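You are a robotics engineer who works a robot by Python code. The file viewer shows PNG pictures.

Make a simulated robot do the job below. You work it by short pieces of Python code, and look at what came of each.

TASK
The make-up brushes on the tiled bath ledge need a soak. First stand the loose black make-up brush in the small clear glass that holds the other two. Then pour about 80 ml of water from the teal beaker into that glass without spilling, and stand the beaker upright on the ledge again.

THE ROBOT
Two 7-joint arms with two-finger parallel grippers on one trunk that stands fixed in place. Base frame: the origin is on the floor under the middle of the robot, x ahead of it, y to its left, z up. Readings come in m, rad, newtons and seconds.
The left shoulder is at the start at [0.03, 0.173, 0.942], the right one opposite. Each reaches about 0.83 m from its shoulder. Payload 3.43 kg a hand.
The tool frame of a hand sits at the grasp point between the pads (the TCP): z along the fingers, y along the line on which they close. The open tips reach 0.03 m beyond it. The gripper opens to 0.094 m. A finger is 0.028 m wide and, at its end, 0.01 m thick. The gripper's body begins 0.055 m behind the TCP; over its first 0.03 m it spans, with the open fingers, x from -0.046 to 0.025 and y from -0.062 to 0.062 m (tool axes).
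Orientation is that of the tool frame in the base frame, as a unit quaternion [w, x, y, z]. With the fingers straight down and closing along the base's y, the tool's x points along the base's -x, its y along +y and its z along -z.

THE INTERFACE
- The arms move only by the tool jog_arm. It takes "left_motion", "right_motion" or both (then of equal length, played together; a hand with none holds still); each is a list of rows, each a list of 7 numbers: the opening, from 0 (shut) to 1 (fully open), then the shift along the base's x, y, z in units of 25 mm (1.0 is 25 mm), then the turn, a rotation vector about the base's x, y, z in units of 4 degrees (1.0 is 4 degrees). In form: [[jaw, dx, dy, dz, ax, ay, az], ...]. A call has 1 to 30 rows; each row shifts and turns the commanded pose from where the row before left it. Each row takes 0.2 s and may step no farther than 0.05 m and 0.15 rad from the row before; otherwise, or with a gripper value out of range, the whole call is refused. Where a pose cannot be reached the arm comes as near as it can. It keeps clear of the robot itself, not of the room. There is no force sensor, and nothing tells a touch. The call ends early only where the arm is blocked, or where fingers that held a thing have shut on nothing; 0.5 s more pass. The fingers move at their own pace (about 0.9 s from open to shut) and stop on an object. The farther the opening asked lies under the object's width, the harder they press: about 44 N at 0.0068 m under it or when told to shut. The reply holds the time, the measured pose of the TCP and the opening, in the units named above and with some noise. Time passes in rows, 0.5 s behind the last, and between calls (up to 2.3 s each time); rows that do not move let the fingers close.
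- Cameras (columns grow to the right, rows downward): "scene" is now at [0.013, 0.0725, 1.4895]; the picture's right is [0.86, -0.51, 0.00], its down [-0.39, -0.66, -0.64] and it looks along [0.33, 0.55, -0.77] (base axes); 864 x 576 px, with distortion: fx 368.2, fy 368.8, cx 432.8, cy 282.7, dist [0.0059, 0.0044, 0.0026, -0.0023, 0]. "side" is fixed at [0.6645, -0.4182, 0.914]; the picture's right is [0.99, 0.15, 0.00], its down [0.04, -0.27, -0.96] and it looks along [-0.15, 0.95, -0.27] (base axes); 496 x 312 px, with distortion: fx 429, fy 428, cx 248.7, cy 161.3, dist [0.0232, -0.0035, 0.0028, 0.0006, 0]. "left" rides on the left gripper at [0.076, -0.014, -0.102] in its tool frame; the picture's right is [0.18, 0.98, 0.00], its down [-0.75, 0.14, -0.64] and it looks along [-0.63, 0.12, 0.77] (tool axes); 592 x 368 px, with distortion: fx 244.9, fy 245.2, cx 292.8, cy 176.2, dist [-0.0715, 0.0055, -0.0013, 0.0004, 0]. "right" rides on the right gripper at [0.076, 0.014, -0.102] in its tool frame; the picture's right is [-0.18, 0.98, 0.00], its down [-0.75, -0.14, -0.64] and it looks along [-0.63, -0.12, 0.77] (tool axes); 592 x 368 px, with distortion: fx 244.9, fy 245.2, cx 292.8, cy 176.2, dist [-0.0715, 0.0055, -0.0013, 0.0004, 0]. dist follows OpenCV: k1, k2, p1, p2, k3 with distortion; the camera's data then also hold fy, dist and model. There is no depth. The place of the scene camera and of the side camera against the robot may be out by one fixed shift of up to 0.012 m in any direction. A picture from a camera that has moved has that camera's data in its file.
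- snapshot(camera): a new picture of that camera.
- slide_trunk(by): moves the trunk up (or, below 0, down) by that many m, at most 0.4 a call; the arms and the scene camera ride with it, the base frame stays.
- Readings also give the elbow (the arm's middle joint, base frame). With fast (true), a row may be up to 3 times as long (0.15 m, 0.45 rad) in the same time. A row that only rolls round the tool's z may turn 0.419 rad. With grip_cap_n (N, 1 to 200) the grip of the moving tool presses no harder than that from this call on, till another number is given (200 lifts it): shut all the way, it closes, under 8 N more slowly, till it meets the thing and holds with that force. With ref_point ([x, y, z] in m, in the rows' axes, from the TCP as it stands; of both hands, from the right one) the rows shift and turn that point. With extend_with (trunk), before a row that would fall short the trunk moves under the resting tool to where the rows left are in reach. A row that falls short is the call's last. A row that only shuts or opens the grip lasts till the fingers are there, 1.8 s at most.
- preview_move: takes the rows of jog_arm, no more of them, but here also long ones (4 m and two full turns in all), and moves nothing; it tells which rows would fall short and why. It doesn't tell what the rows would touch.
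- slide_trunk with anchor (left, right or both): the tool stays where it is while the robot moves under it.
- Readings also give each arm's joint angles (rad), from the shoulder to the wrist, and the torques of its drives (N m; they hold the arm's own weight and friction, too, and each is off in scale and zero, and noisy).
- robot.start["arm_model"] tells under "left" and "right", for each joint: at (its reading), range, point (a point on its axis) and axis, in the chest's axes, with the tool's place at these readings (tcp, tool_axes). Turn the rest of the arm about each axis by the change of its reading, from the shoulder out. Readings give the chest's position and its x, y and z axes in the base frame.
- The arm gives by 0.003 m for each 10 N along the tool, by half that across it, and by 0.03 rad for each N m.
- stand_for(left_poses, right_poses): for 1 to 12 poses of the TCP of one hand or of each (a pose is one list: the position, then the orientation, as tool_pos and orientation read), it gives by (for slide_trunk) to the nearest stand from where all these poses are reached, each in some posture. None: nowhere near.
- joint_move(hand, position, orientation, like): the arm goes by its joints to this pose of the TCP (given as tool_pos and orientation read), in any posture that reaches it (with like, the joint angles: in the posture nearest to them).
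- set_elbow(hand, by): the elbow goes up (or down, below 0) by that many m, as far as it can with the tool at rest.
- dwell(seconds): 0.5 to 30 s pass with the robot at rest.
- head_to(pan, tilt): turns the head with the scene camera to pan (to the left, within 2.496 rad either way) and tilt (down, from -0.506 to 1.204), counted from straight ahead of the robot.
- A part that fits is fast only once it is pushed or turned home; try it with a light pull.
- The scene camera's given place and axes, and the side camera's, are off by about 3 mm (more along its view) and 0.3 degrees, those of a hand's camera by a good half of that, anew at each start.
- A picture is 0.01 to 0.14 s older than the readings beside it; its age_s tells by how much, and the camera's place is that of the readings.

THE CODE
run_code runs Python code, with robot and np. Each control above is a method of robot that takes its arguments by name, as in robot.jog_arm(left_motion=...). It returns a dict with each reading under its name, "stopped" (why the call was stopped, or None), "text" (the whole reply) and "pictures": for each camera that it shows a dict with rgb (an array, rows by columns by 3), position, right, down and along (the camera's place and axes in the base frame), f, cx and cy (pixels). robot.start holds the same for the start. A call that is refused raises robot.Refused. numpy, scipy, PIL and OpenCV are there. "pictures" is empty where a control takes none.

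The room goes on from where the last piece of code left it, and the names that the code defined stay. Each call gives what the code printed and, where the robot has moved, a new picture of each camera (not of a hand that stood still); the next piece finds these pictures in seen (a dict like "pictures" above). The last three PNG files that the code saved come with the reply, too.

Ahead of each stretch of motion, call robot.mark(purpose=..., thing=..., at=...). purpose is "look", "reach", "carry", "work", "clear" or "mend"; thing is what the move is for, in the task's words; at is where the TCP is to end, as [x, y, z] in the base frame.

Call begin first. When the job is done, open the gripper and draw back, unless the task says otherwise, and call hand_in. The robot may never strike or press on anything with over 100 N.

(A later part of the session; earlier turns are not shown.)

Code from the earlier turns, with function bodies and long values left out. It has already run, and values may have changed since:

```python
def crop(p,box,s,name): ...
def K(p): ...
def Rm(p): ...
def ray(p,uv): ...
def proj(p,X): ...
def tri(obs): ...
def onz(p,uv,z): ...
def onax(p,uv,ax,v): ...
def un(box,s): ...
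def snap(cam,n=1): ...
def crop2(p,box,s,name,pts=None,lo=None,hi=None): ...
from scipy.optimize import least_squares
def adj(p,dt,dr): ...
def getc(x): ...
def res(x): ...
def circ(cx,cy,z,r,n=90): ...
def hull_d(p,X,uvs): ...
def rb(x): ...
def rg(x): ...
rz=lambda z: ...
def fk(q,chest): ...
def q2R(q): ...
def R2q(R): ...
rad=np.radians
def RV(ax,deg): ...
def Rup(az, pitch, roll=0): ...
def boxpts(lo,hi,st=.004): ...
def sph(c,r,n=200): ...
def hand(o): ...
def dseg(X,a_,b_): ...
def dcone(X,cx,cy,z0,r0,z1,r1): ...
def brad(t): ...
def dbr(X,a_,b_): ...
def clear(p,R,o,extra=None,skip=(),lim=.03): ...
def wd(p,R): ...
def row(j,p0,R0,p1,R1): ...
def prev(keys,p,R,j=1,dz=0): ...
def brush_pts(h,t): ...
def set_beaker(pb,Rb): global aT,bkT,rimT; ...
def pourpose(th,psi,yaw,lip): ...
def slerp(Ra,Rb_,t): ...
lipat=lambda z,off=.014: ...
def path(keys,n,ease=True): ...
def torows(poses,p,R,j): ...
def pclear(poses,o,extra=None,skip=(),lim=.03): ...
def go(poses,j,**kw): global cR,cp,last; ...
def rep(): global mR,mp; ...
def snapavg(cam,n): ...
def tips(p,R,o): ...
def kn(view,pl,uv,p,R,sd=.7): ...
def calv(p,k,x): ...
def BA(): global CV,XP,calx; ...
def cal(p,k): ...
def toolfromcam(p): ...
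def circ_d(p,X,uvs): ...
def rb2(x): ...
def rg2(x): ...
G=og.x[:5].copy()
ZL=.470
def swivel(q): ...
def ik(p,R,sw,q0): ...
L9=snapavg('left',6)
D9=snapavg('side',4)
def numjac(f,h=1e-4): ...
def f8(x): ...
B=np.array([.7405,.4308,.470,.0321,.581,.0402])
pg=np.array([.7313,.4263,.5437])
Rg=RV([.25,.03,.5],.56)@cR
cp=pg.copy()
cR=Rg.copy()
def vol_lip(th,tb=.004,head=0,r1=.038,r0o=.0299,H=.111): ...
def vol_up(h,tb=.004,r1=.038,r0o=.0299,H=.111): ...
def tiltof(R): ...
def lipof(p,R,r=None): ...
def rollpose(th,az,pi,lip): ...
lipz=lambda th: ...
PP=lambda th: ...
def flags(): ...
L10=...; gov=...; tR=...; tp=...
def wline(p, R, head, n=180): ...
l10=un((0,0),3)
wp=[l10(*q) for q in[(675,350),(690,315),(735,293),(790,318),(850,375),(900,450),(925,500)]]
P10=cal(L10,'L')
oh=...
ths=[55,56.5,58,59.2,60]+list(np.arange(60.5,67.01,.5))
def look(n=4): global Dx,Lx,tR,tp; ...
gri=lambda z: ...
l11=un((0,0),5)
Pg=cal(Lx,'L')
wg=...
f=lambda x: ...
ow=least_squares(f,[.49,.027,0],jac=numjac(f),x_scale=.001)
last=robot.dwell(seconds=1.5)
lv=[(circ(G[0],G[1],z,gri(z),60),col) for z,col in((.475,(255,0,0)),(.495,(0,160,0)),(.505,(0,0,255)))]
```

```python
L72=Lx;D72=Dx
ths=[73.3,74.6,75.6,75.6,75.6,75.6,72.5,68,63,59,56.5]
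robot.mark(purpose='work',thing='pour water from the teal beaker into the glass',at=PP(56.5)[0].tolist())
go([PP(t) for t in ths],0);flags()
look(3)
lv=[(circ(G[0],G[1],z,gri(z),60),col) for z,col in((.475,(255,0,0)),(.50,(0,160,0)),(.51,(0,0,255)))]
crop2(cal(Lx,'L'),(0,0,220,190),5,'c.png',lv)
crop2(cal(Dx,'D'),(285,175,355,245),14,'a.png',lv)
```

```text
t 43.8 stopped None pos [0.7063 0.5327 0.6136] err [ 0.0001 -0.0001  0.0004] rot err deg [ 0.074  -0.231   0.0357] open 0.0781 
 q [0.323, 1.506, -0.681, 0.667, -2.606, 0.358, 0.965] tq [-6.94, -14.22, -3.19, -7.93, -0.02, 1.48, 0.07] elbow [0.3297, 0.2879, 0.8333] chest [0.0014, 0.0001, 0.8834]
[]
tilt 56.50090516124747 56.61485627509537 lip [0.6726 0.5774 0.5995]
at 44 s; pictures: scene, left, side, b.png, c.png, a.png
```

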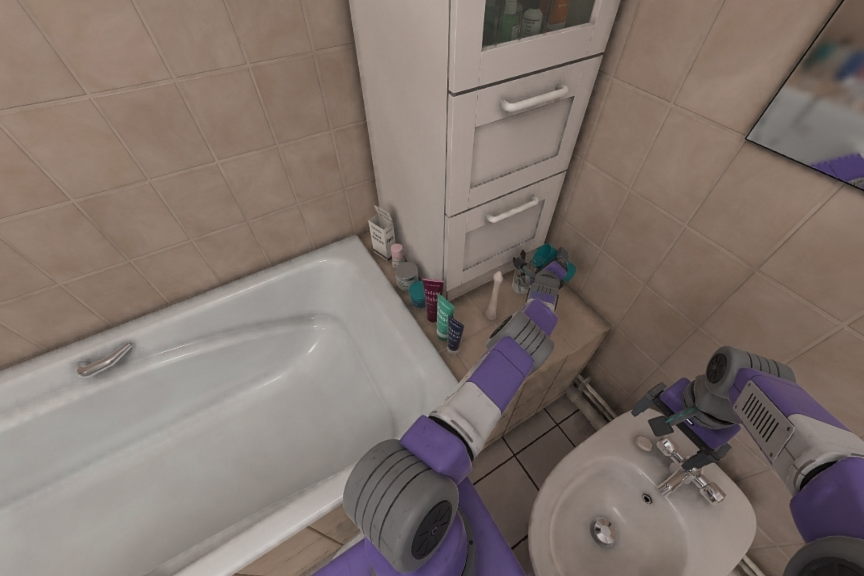

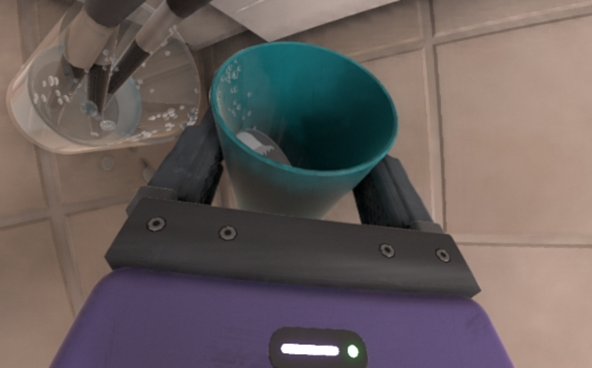

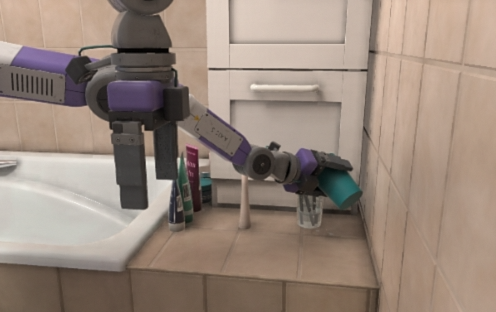

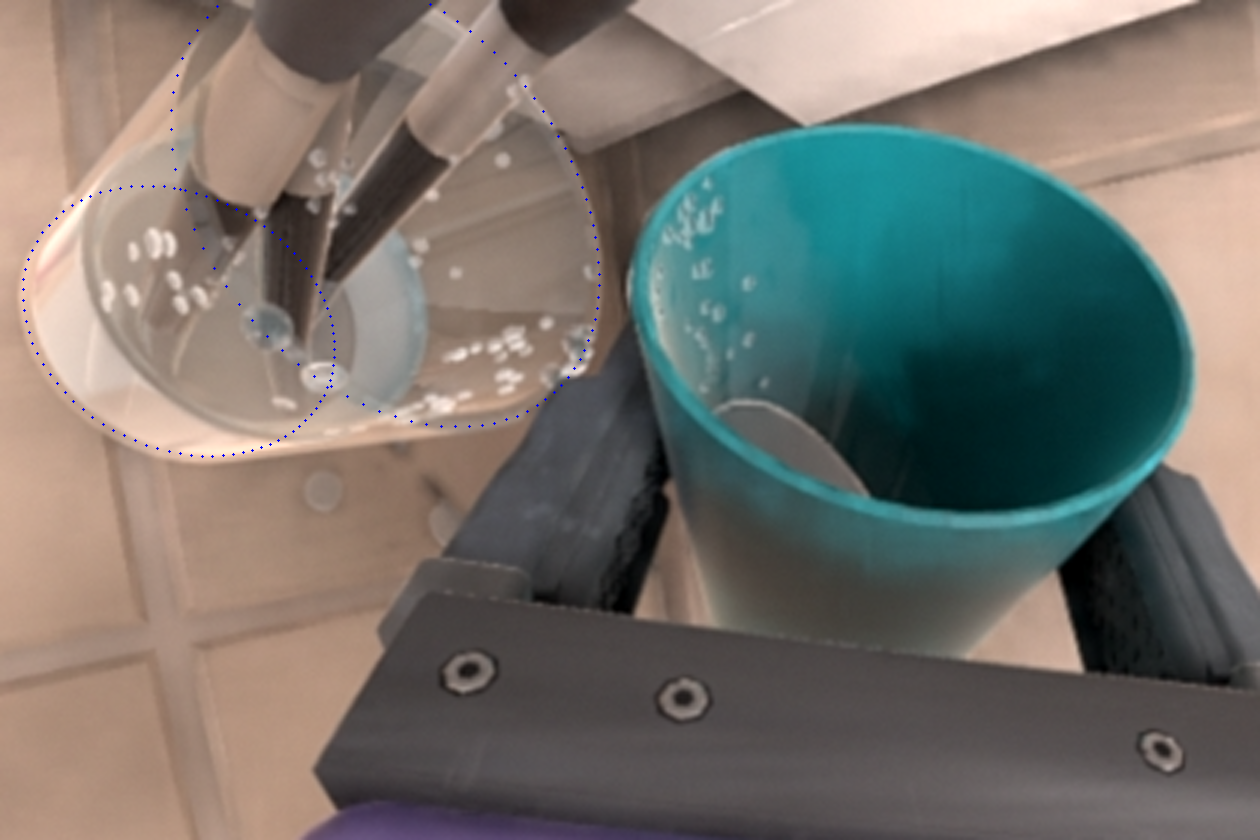

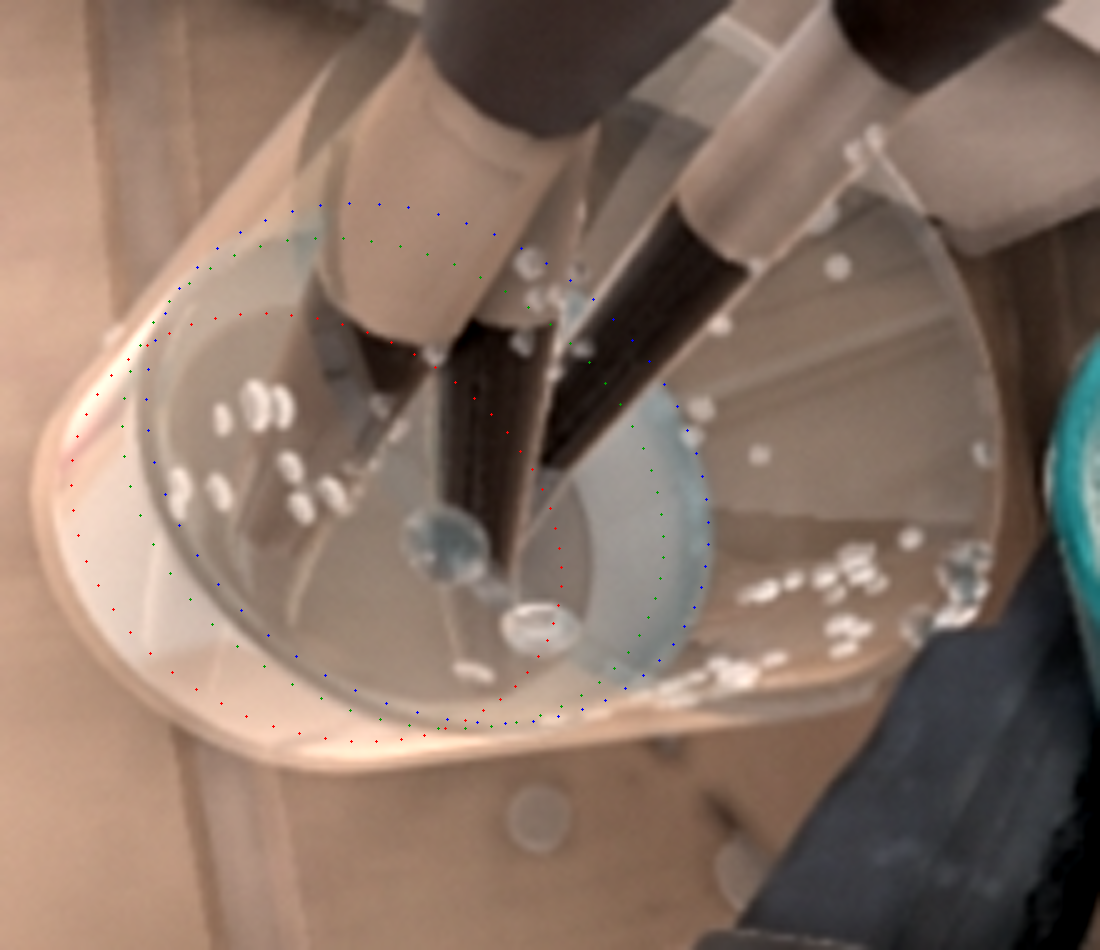

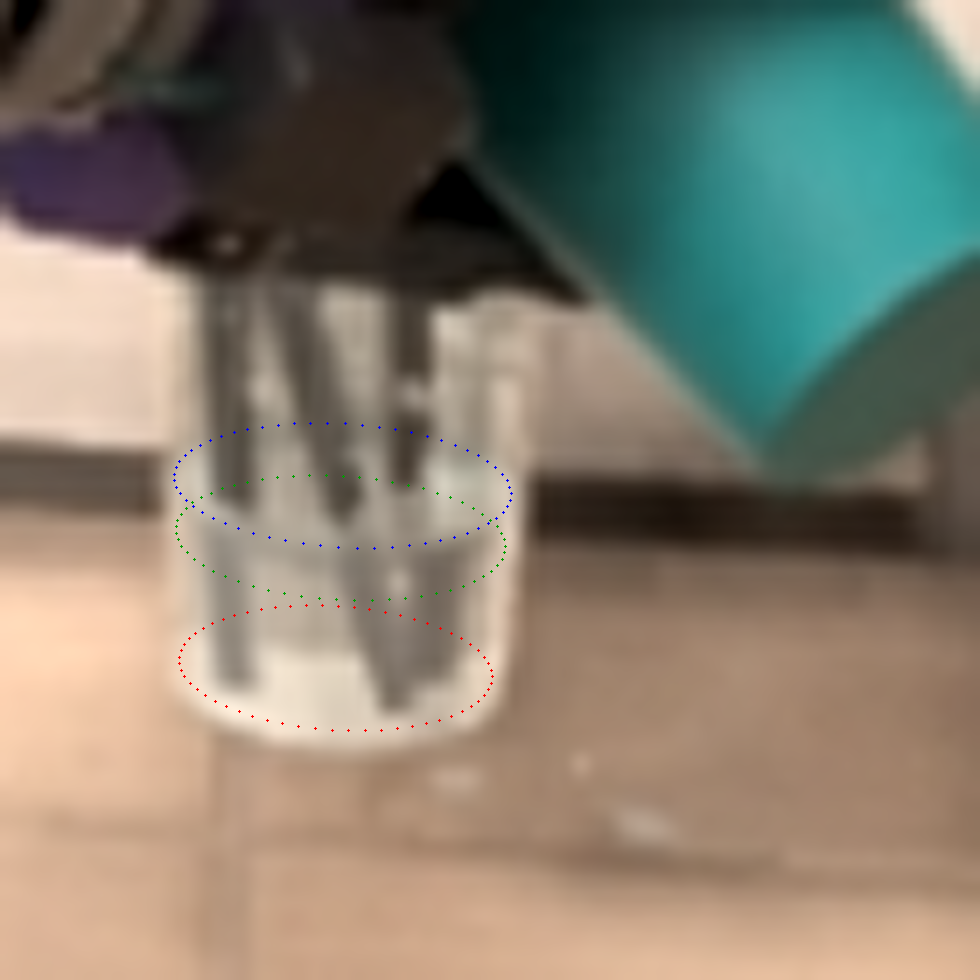

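```python
Pb=cal(Lx,'L');wp=[l10(*q) for q in[(714,410),(745,399),(780,408),(815,435),(845,465),(868,495)]]
f=lambda x:hull_d(Pb,wline(tp,tR,x[0]),wp)
oh=least_squares(f,[-.025],jac=numjac(f));print('head',oh.x,np.round(oh.fun,1),[(tb,round(vol_lip(tiltof(tR),tb,oh.x[0]),1),round(vol_lip(53.95,tb,-.0101),1),round(vol_up(.0457,tb),1)) for tb in(.002,.004,.007)])
wg=[l11(*q) for q in[(137,400),(150,490),(200,590),(290,680),(400,725),(500,728),(620,692),(690,625),(712,540),(700,450),(665,385),(320,207),(240,240),(175,300)]]
f=lambda x:hull_d(Pb,circ(G[0]+x[2]*np.cos(rad(115)),G[1]+x[2]*np.sin(rad(115)),x[0],x[1],180),wg)
ow=least_squares(f,[.51,.028,0],jac=numjac(f),x_scale=.001);print(ow.x,np.round(ow.fun,1))
look(4)
crop2(cal(Lx,'L'),(0,0,220,190),5,'c.png',lv)
crop2(cal(Dx,'D'),(285,175,355,245),14,'a.png')
```

```text
head [-0.0224] [-0.9  0.   0.3  0.9  0.2 -0.5] [(0.002, np.float64(52.3), np.float64(131.4), np.float64(137.6)), (0.004, np.float64(48.6), np.float64(125.8), np.float64(131.9)), (0.007, np.float64(43.4), np.float64(117.4), np.float64(123.2))]
[ 0.5085  0.0302 -0.0007] [-0.2 -0.2 -0.8 -1.8 -0.6  1.6  1.9  0.2 -0.5 -1.3 -0.7 -0.6  1.   1.1]
tilt 56.586591992755324 56.61485627509537 lip [0.6726 0.5773 0.5995]
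at 44 s; pictures: b.png, c.png, a.png
```

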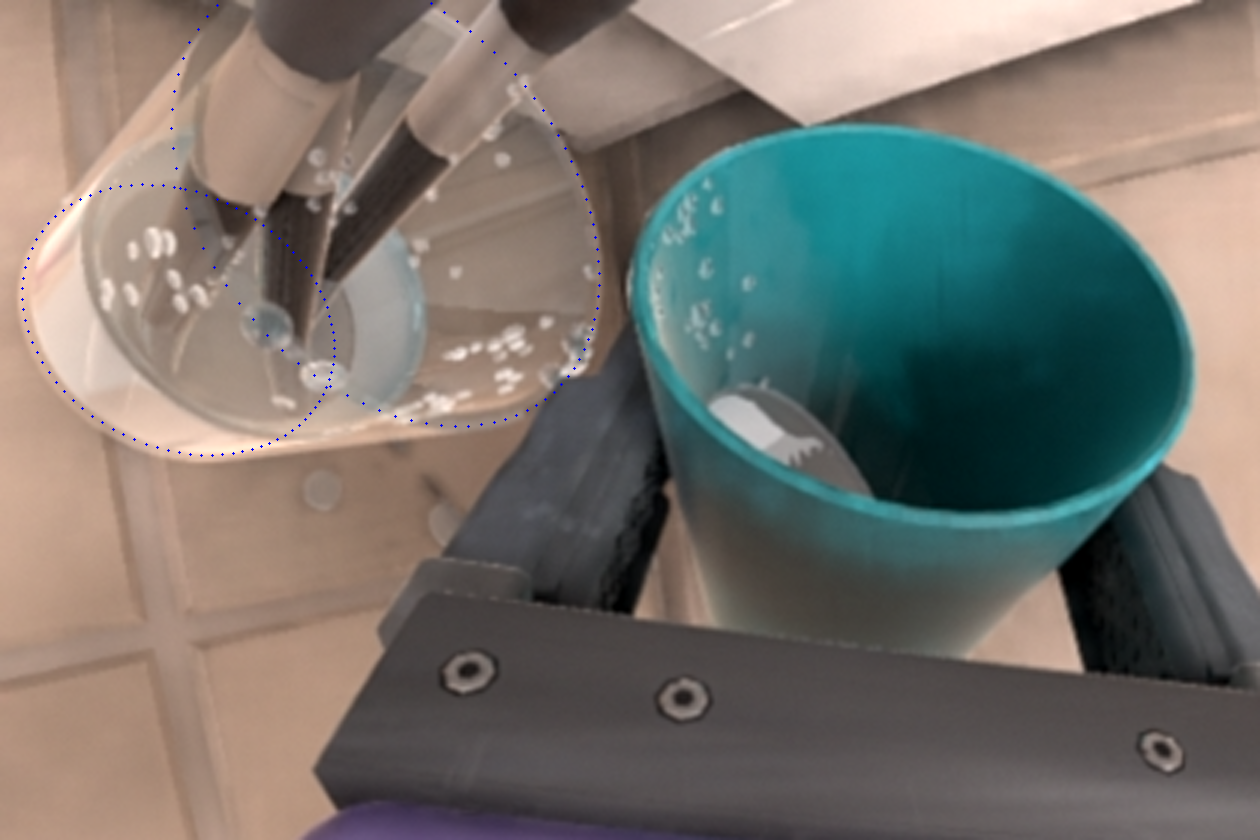

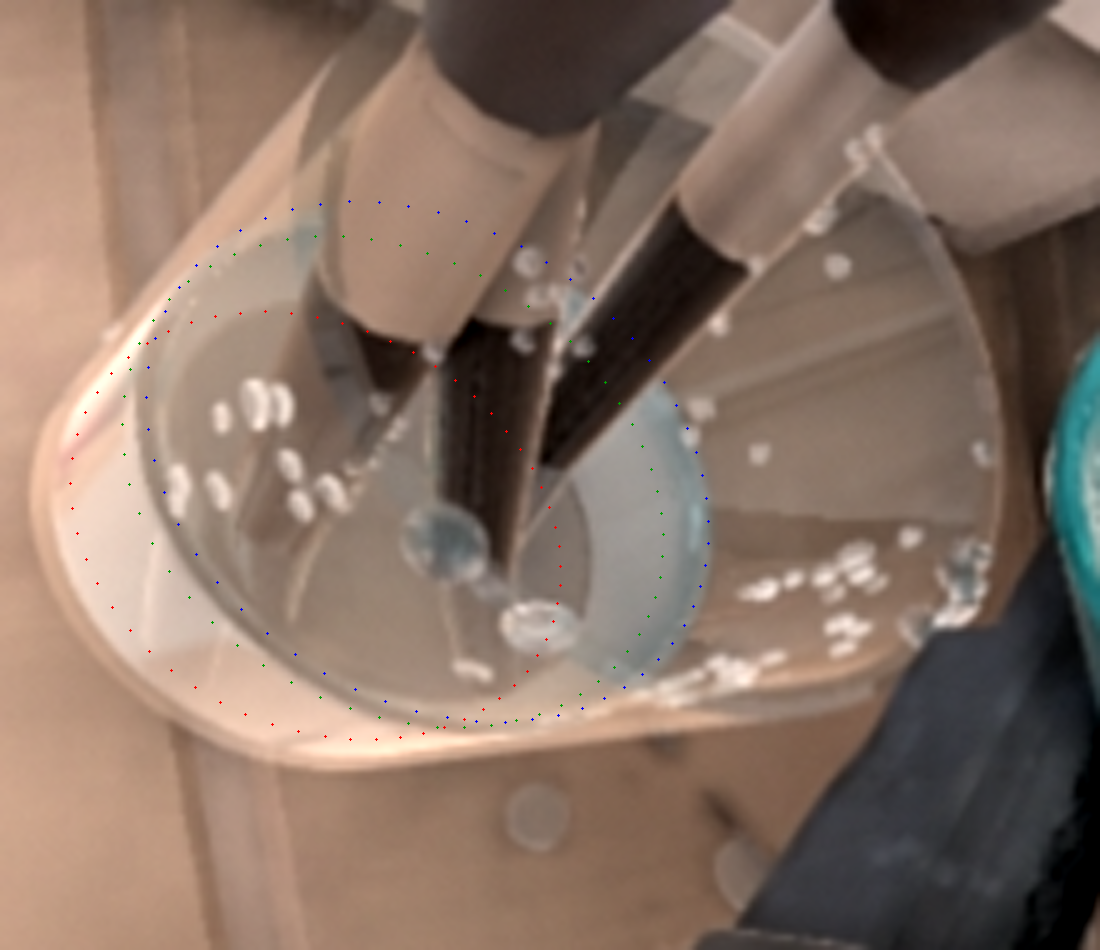

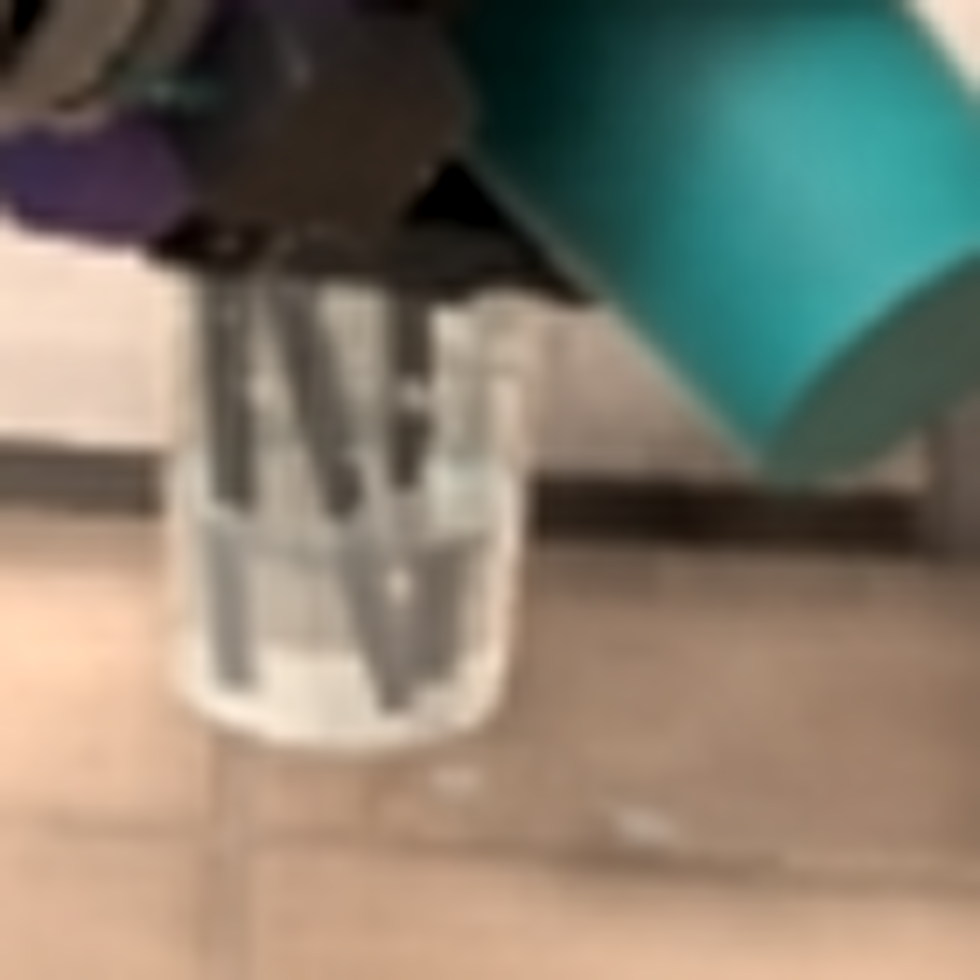

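```python
pd_=pg+[-.001,0,-.0008]
keys=[(cp,cR),([.713,.502,.619],Rup(34.5,18,-31)),([.723,.455,.60],Rup(31,18,-9)),(pg+[-.002,0,.022],Rup(28,18,0)),(pd_,Rg)]
ps=path(keys,21)
q0=np.array(last['left_joint angles'])
j5=[[ik(p,R,s,q0)[4] for s in(10,55)] for p,R in ps];print(np.min(j5,0),max(wd(p,R) for p,R in ps))
cl=pclear(ps[:-3],.078,bkT,skip=('beaker',));print(cl)
pv=robot.preview_move(left_motion=torows(ps,cp,cR,0))['text'];print(pv)
if pv.startswith('every') and np.min(j5)>-2.82 and min(v[0] for v in cl.values())>.008:
    robot.mark(purpose='carry',thing='teal beaker',at=pd_.tolist())
    go(ps,0);flags()
    L12=snapavg('left',3);D12=snapavg('side',4)
    ov=[(circ(B[0],B[1],B[2],B[3]),(255,0,0)),(circ(B[0],B[1],B[4],B[5]),(255,0,0))]
    crop2(cal(D12,'D'),(280,155,380,270),8,'a.png',ov)
    crop2(cal(D9,'D'),(280,155,380,270),8,'b.png',ov)
```

```text
[-2.7041 -2.6698] 0.6163
{'fing-glass': (0.0104, 0), 'held-wall': (0.0177, 0), 'held-glass': (0.0243, 0), 'held-b2': (0.0273, 0), 'fing-wall': (0.0188, 17), 'held-ledge': (0.0242, 17)}
every row is in reach
t 48.8 stopped None pos [0.7315 0.426  0.545 ] err [ 0.0012 -0.0003  0.0021] rot err deg [-0.2633 -0.4533  0.0077] open 0.0781 
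 q [0.188, 1.819, -1.182, 0.531, -2.363, 0.321, 0.223] tq [-5.79, -12.42, -4.36, -4.12, 0.07, 0.88, 0.12] elbow [0.3282, 0.2282, 0.7644] chest [-0.0, -0.0011, 0.8827]
[]
at 49 s; pictures: scene, left, side, a.png, b.png
```

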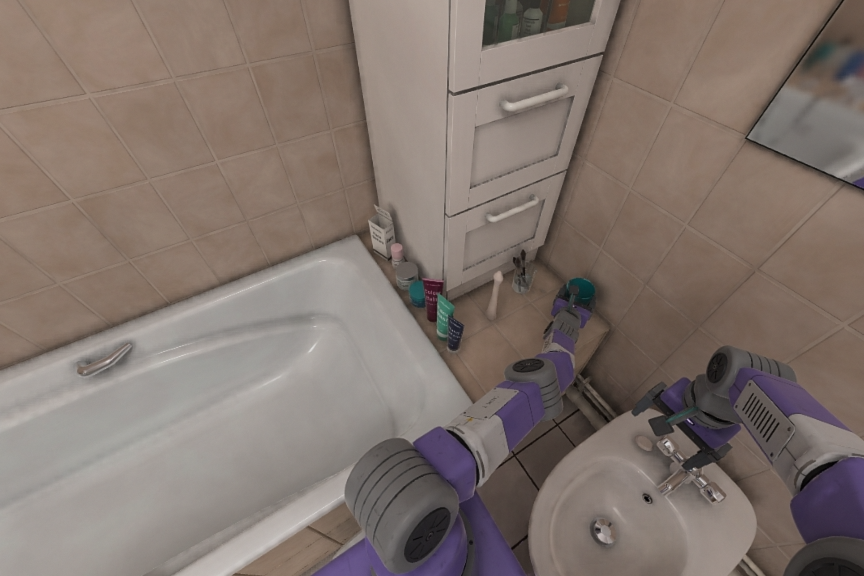

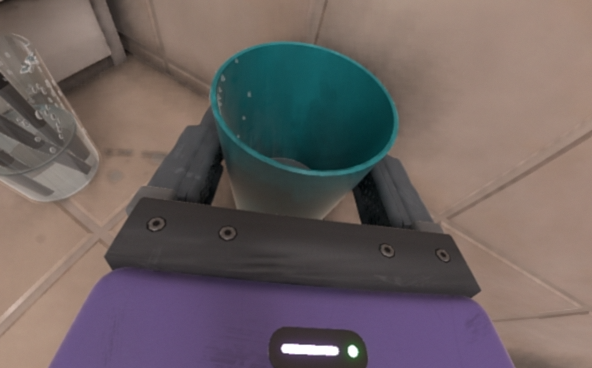

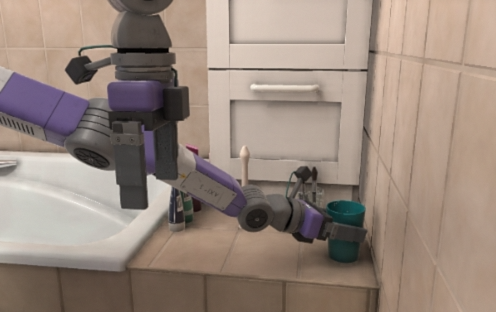

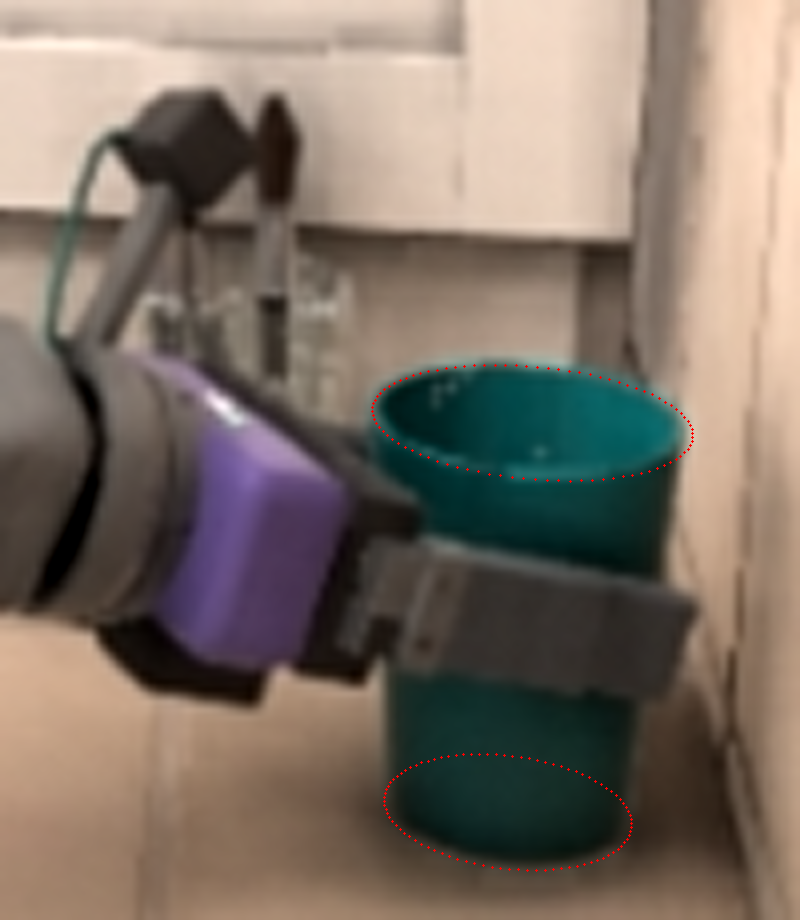

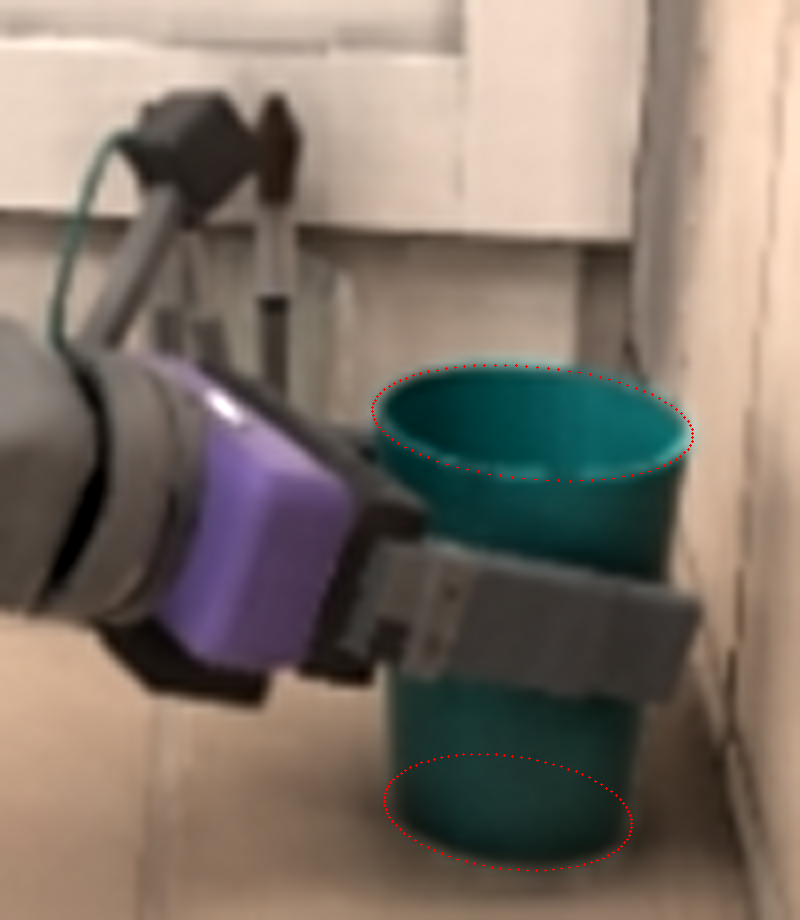

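```python
pe=cp-.115*cR[:,2]+[0,0,.012];Re=Rup(29,15)
ps=path([(cp,cR),(cp-.06*cR[:,2],cR),(pe,Re)],9)
print(np.min([[ik(p,R,s,q0)[4] for s in(20,55)] for p,R in ps],0),pclear(ps,.094))
robot.mark(purpose='clear',thing='teal beaker',at=pe.tolist())
go([(cp,cR)]+ps,1);flags()
L13=snapavg('left',3);D13=snapavg('side',4);S13=snapavg('scene',4)
P12=cal(L12,'L');
crop2(P12,(240,130,340,190),8,'c.png',[(circ(B[0],B[1],z,rz(z)-.0022),(255,255,0)) for z in(.485,.49,.495)])
crop2(cal(D13,'D'),(160,135,390,290),5,'a.png')
crop2(cal(L13,'L'),(0,0,420,220),3,'b.png')
```

```text
[-2.7784 -2.6908] {'fing-wall': (0.0181, 0), 'fing-beaker': (0.0081, 0), 'body-beaker': (0.0204, 0)}
t 51.6 stopped None pos [0.6354 0.3747 0.5918] err [ 0.0021 -0.0009  0.0015] rot err deg [-0.0935 -0.2552 -0.0681] open 0.0938 
 q [-0.276, 1.669, -1.089, 1.487, -2.649, 0.777, 0.639] tq [-5.59, -10.66, -7.73, -2.56, 0.41, 0.92, 0.0] elbow [0.345, 0.1029, 0.8577] chest [-0.0008, 0.0002, 0.8829]
[]
at 52 s; pictures: scene, left, side, c.png, a.png, b.png
```

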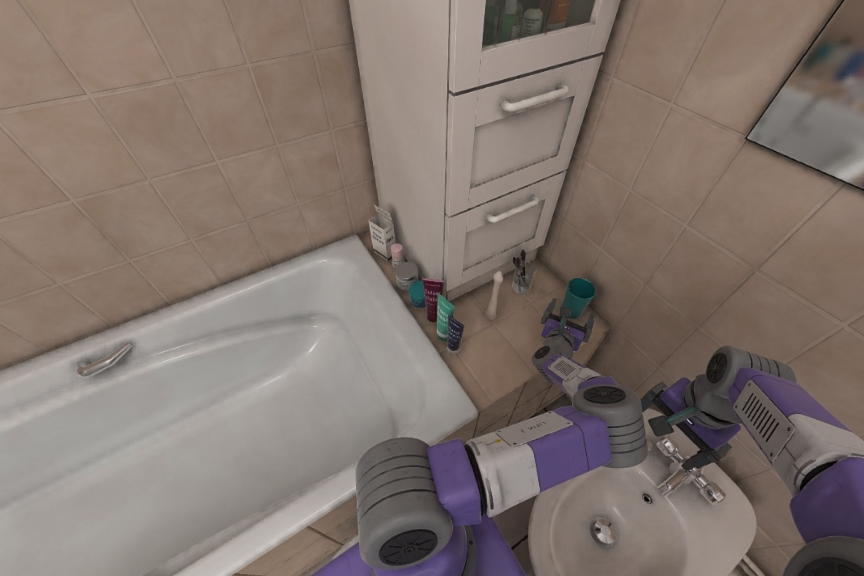

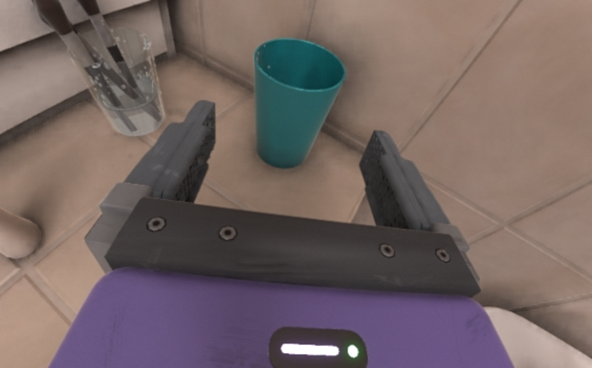

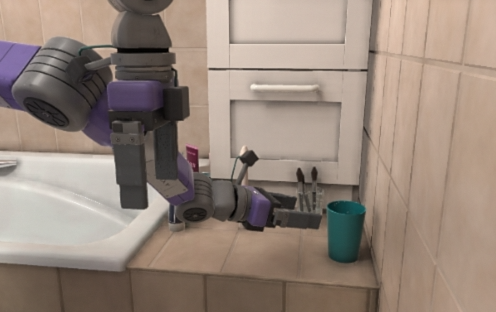

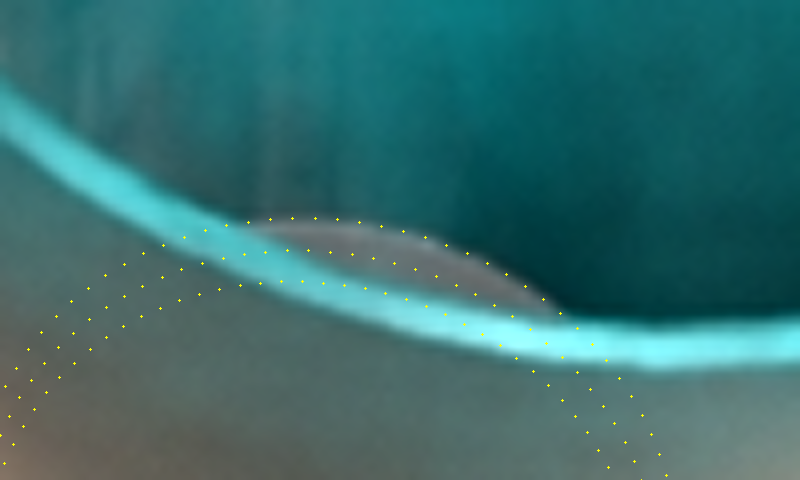

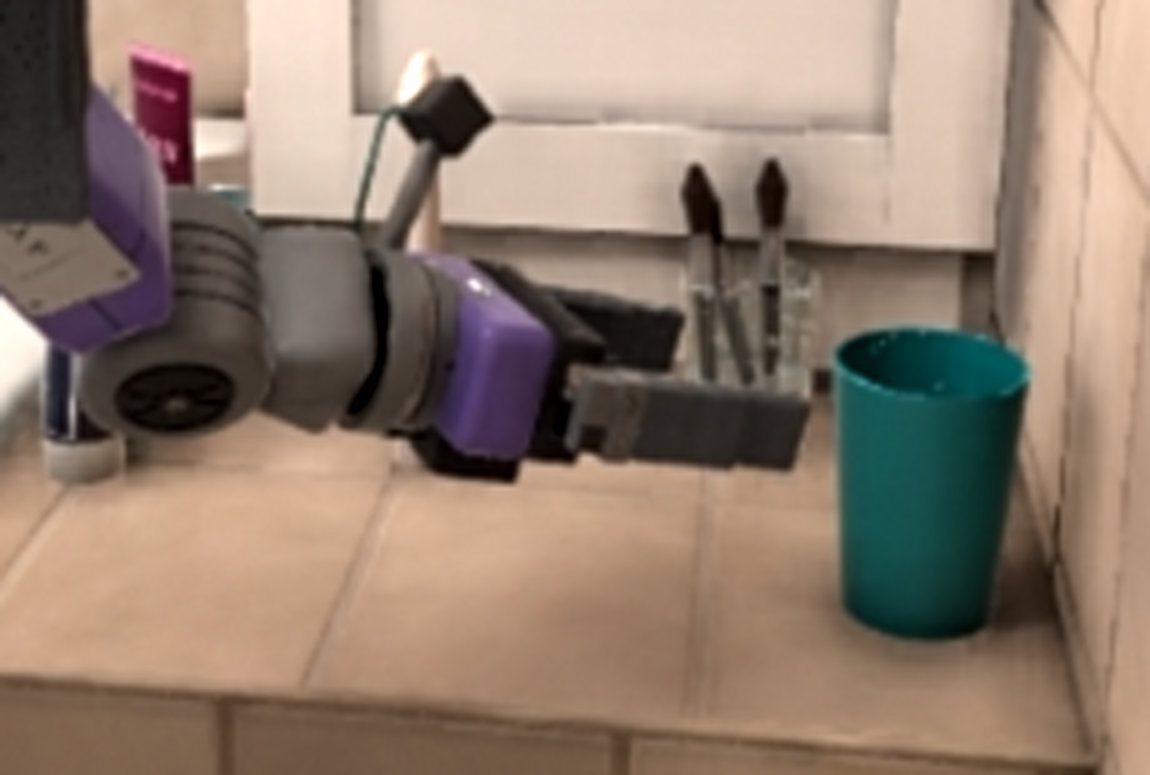

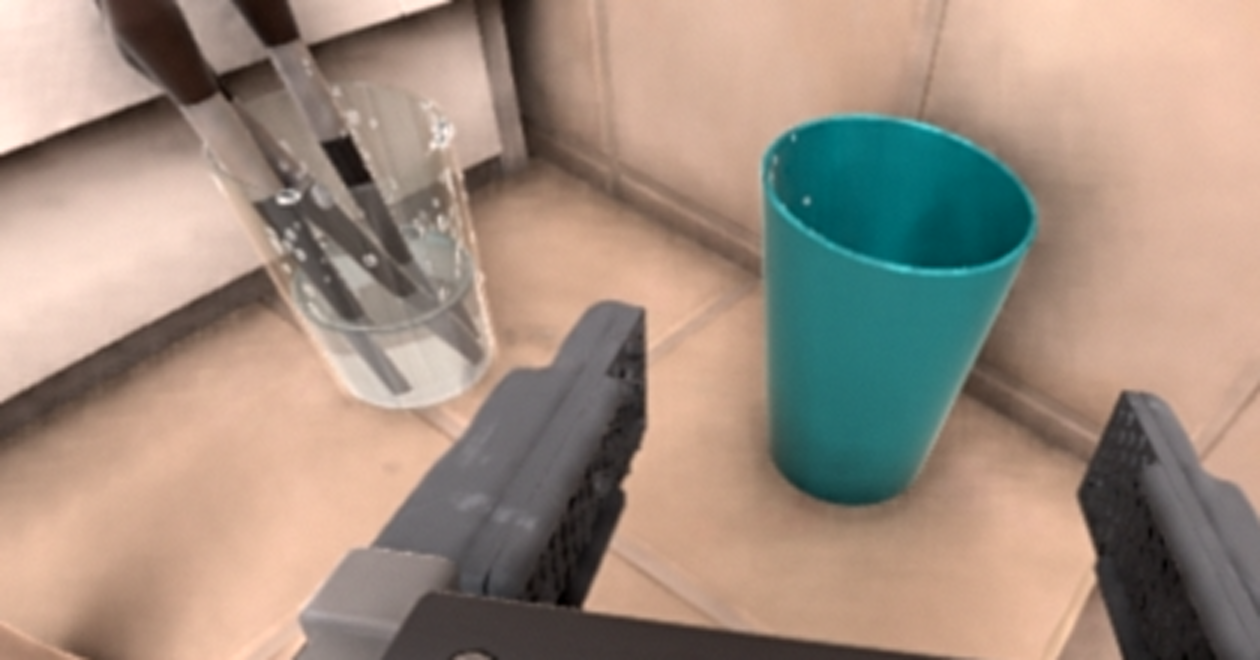

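```python
l9=un((190,30),5);l12=un((240,130),8)
outer9=[l9(*q) for q in[(100,320),(120,235),(185,148),(310,83),(480,57),(660,84),(830,165),(975,290),(1043,460),(1022,570),(945,658),(830,712),(680,728),(480,693),(310,620),(165,505)]]
wat9=[l9(*q) for q in[(297,579),(360,546),(450,531),(530,543),(610,577),(675,632),(715,695)]]
wat12=[l12(*q) for q in[(245,225),(310,219),(380,228),(440,245),(500,273),(558,312)]]
P9=cal(L9,'L')
def f9(x):
    r=lambda z:.0321+(.0402-.0321)*(z-x[2]+.111)/.111-.0022
    return np.r_[hull_d(P9,circ(x[0],x[1],x[2],.0402,240),outer9),hull_d(P9,circ(x[0],x[1],x[3],r(x[3]),240),wat9),hull_d(P9,circ(x[0],x[1],x[4],r(x[4]),240),wat12)]
o9=least_squares(f9,[B[0],B[1],.581,.516,.492],jac=numjac(f9),x_scale=.001);x=o9.x;print(x,np.round(o9.fun,1))
print('poured',vol_up(x[3]-x[2]+.111)-vol_up(x[4]-x[2]+.111))
lv=[(circ(G[0],G[1],z,gri(z),90),col) for z,col in((.474,(255,0,0)),(.508,(0,0,255)))]+[(circ(G[0],G[1],G[3],G[4]),(0,160,0))]
crop2(P12,(0,20,170,220),5,'c.png',lv)
crop2(cal(L13,'L'),(50,10,190,150),7,'b.png',lv)
```

```text
[0.7408 0.4314 0.5817 0.5165 0.4934] [-0.1  0.4  0.2  0.3 -0.4 -0.6  0.6  0.1  0.3 -0.2 -0.3 -0.4  0.2  1.1  0.5 -1.4 -0.1 -0.1 -0.1  0.2  0.1  0.  -0.1  0.2 -0.   0.1  0.  -0.  -0.3]
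poured 76.16948548052657
at 52 s; pictures: c.png, b.png
```

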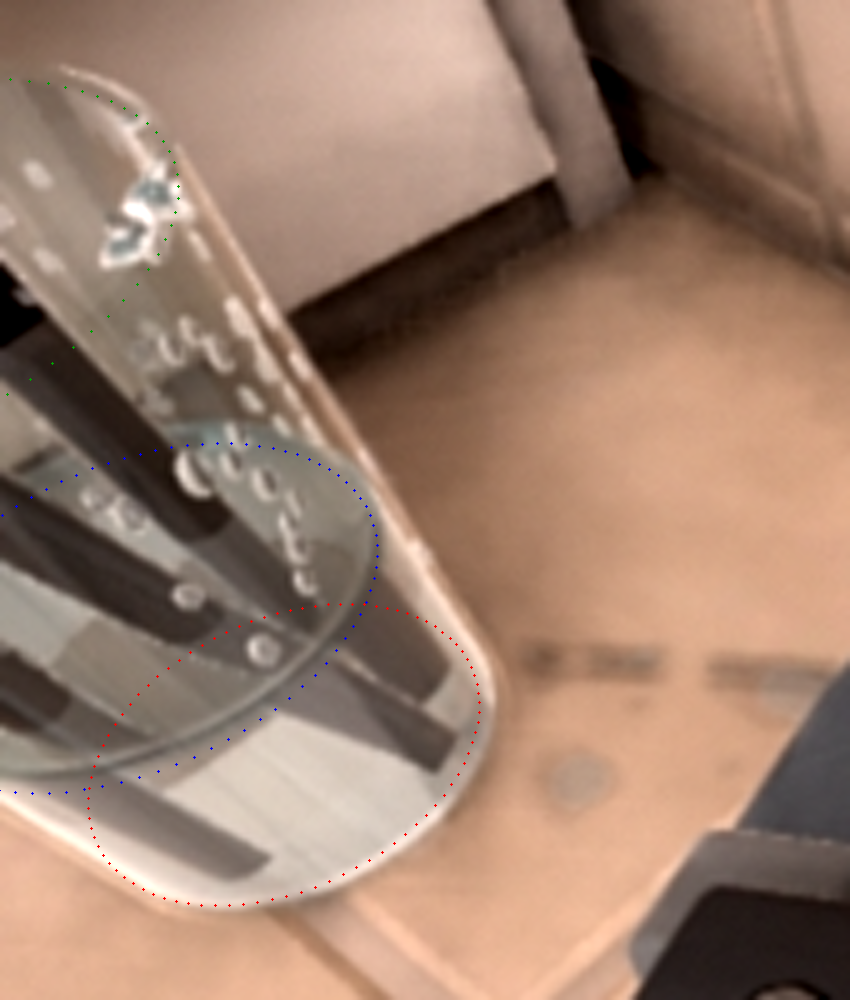

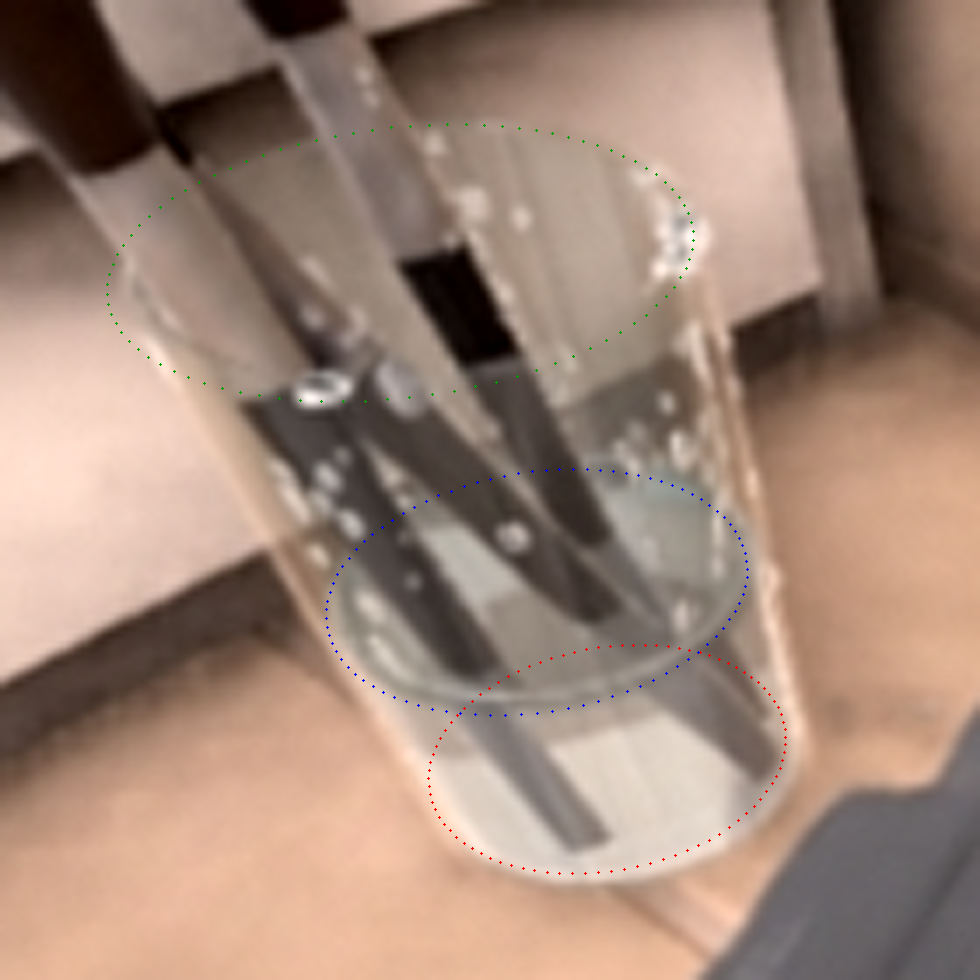

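Request:
hand_in()

```text
Handed in.
```

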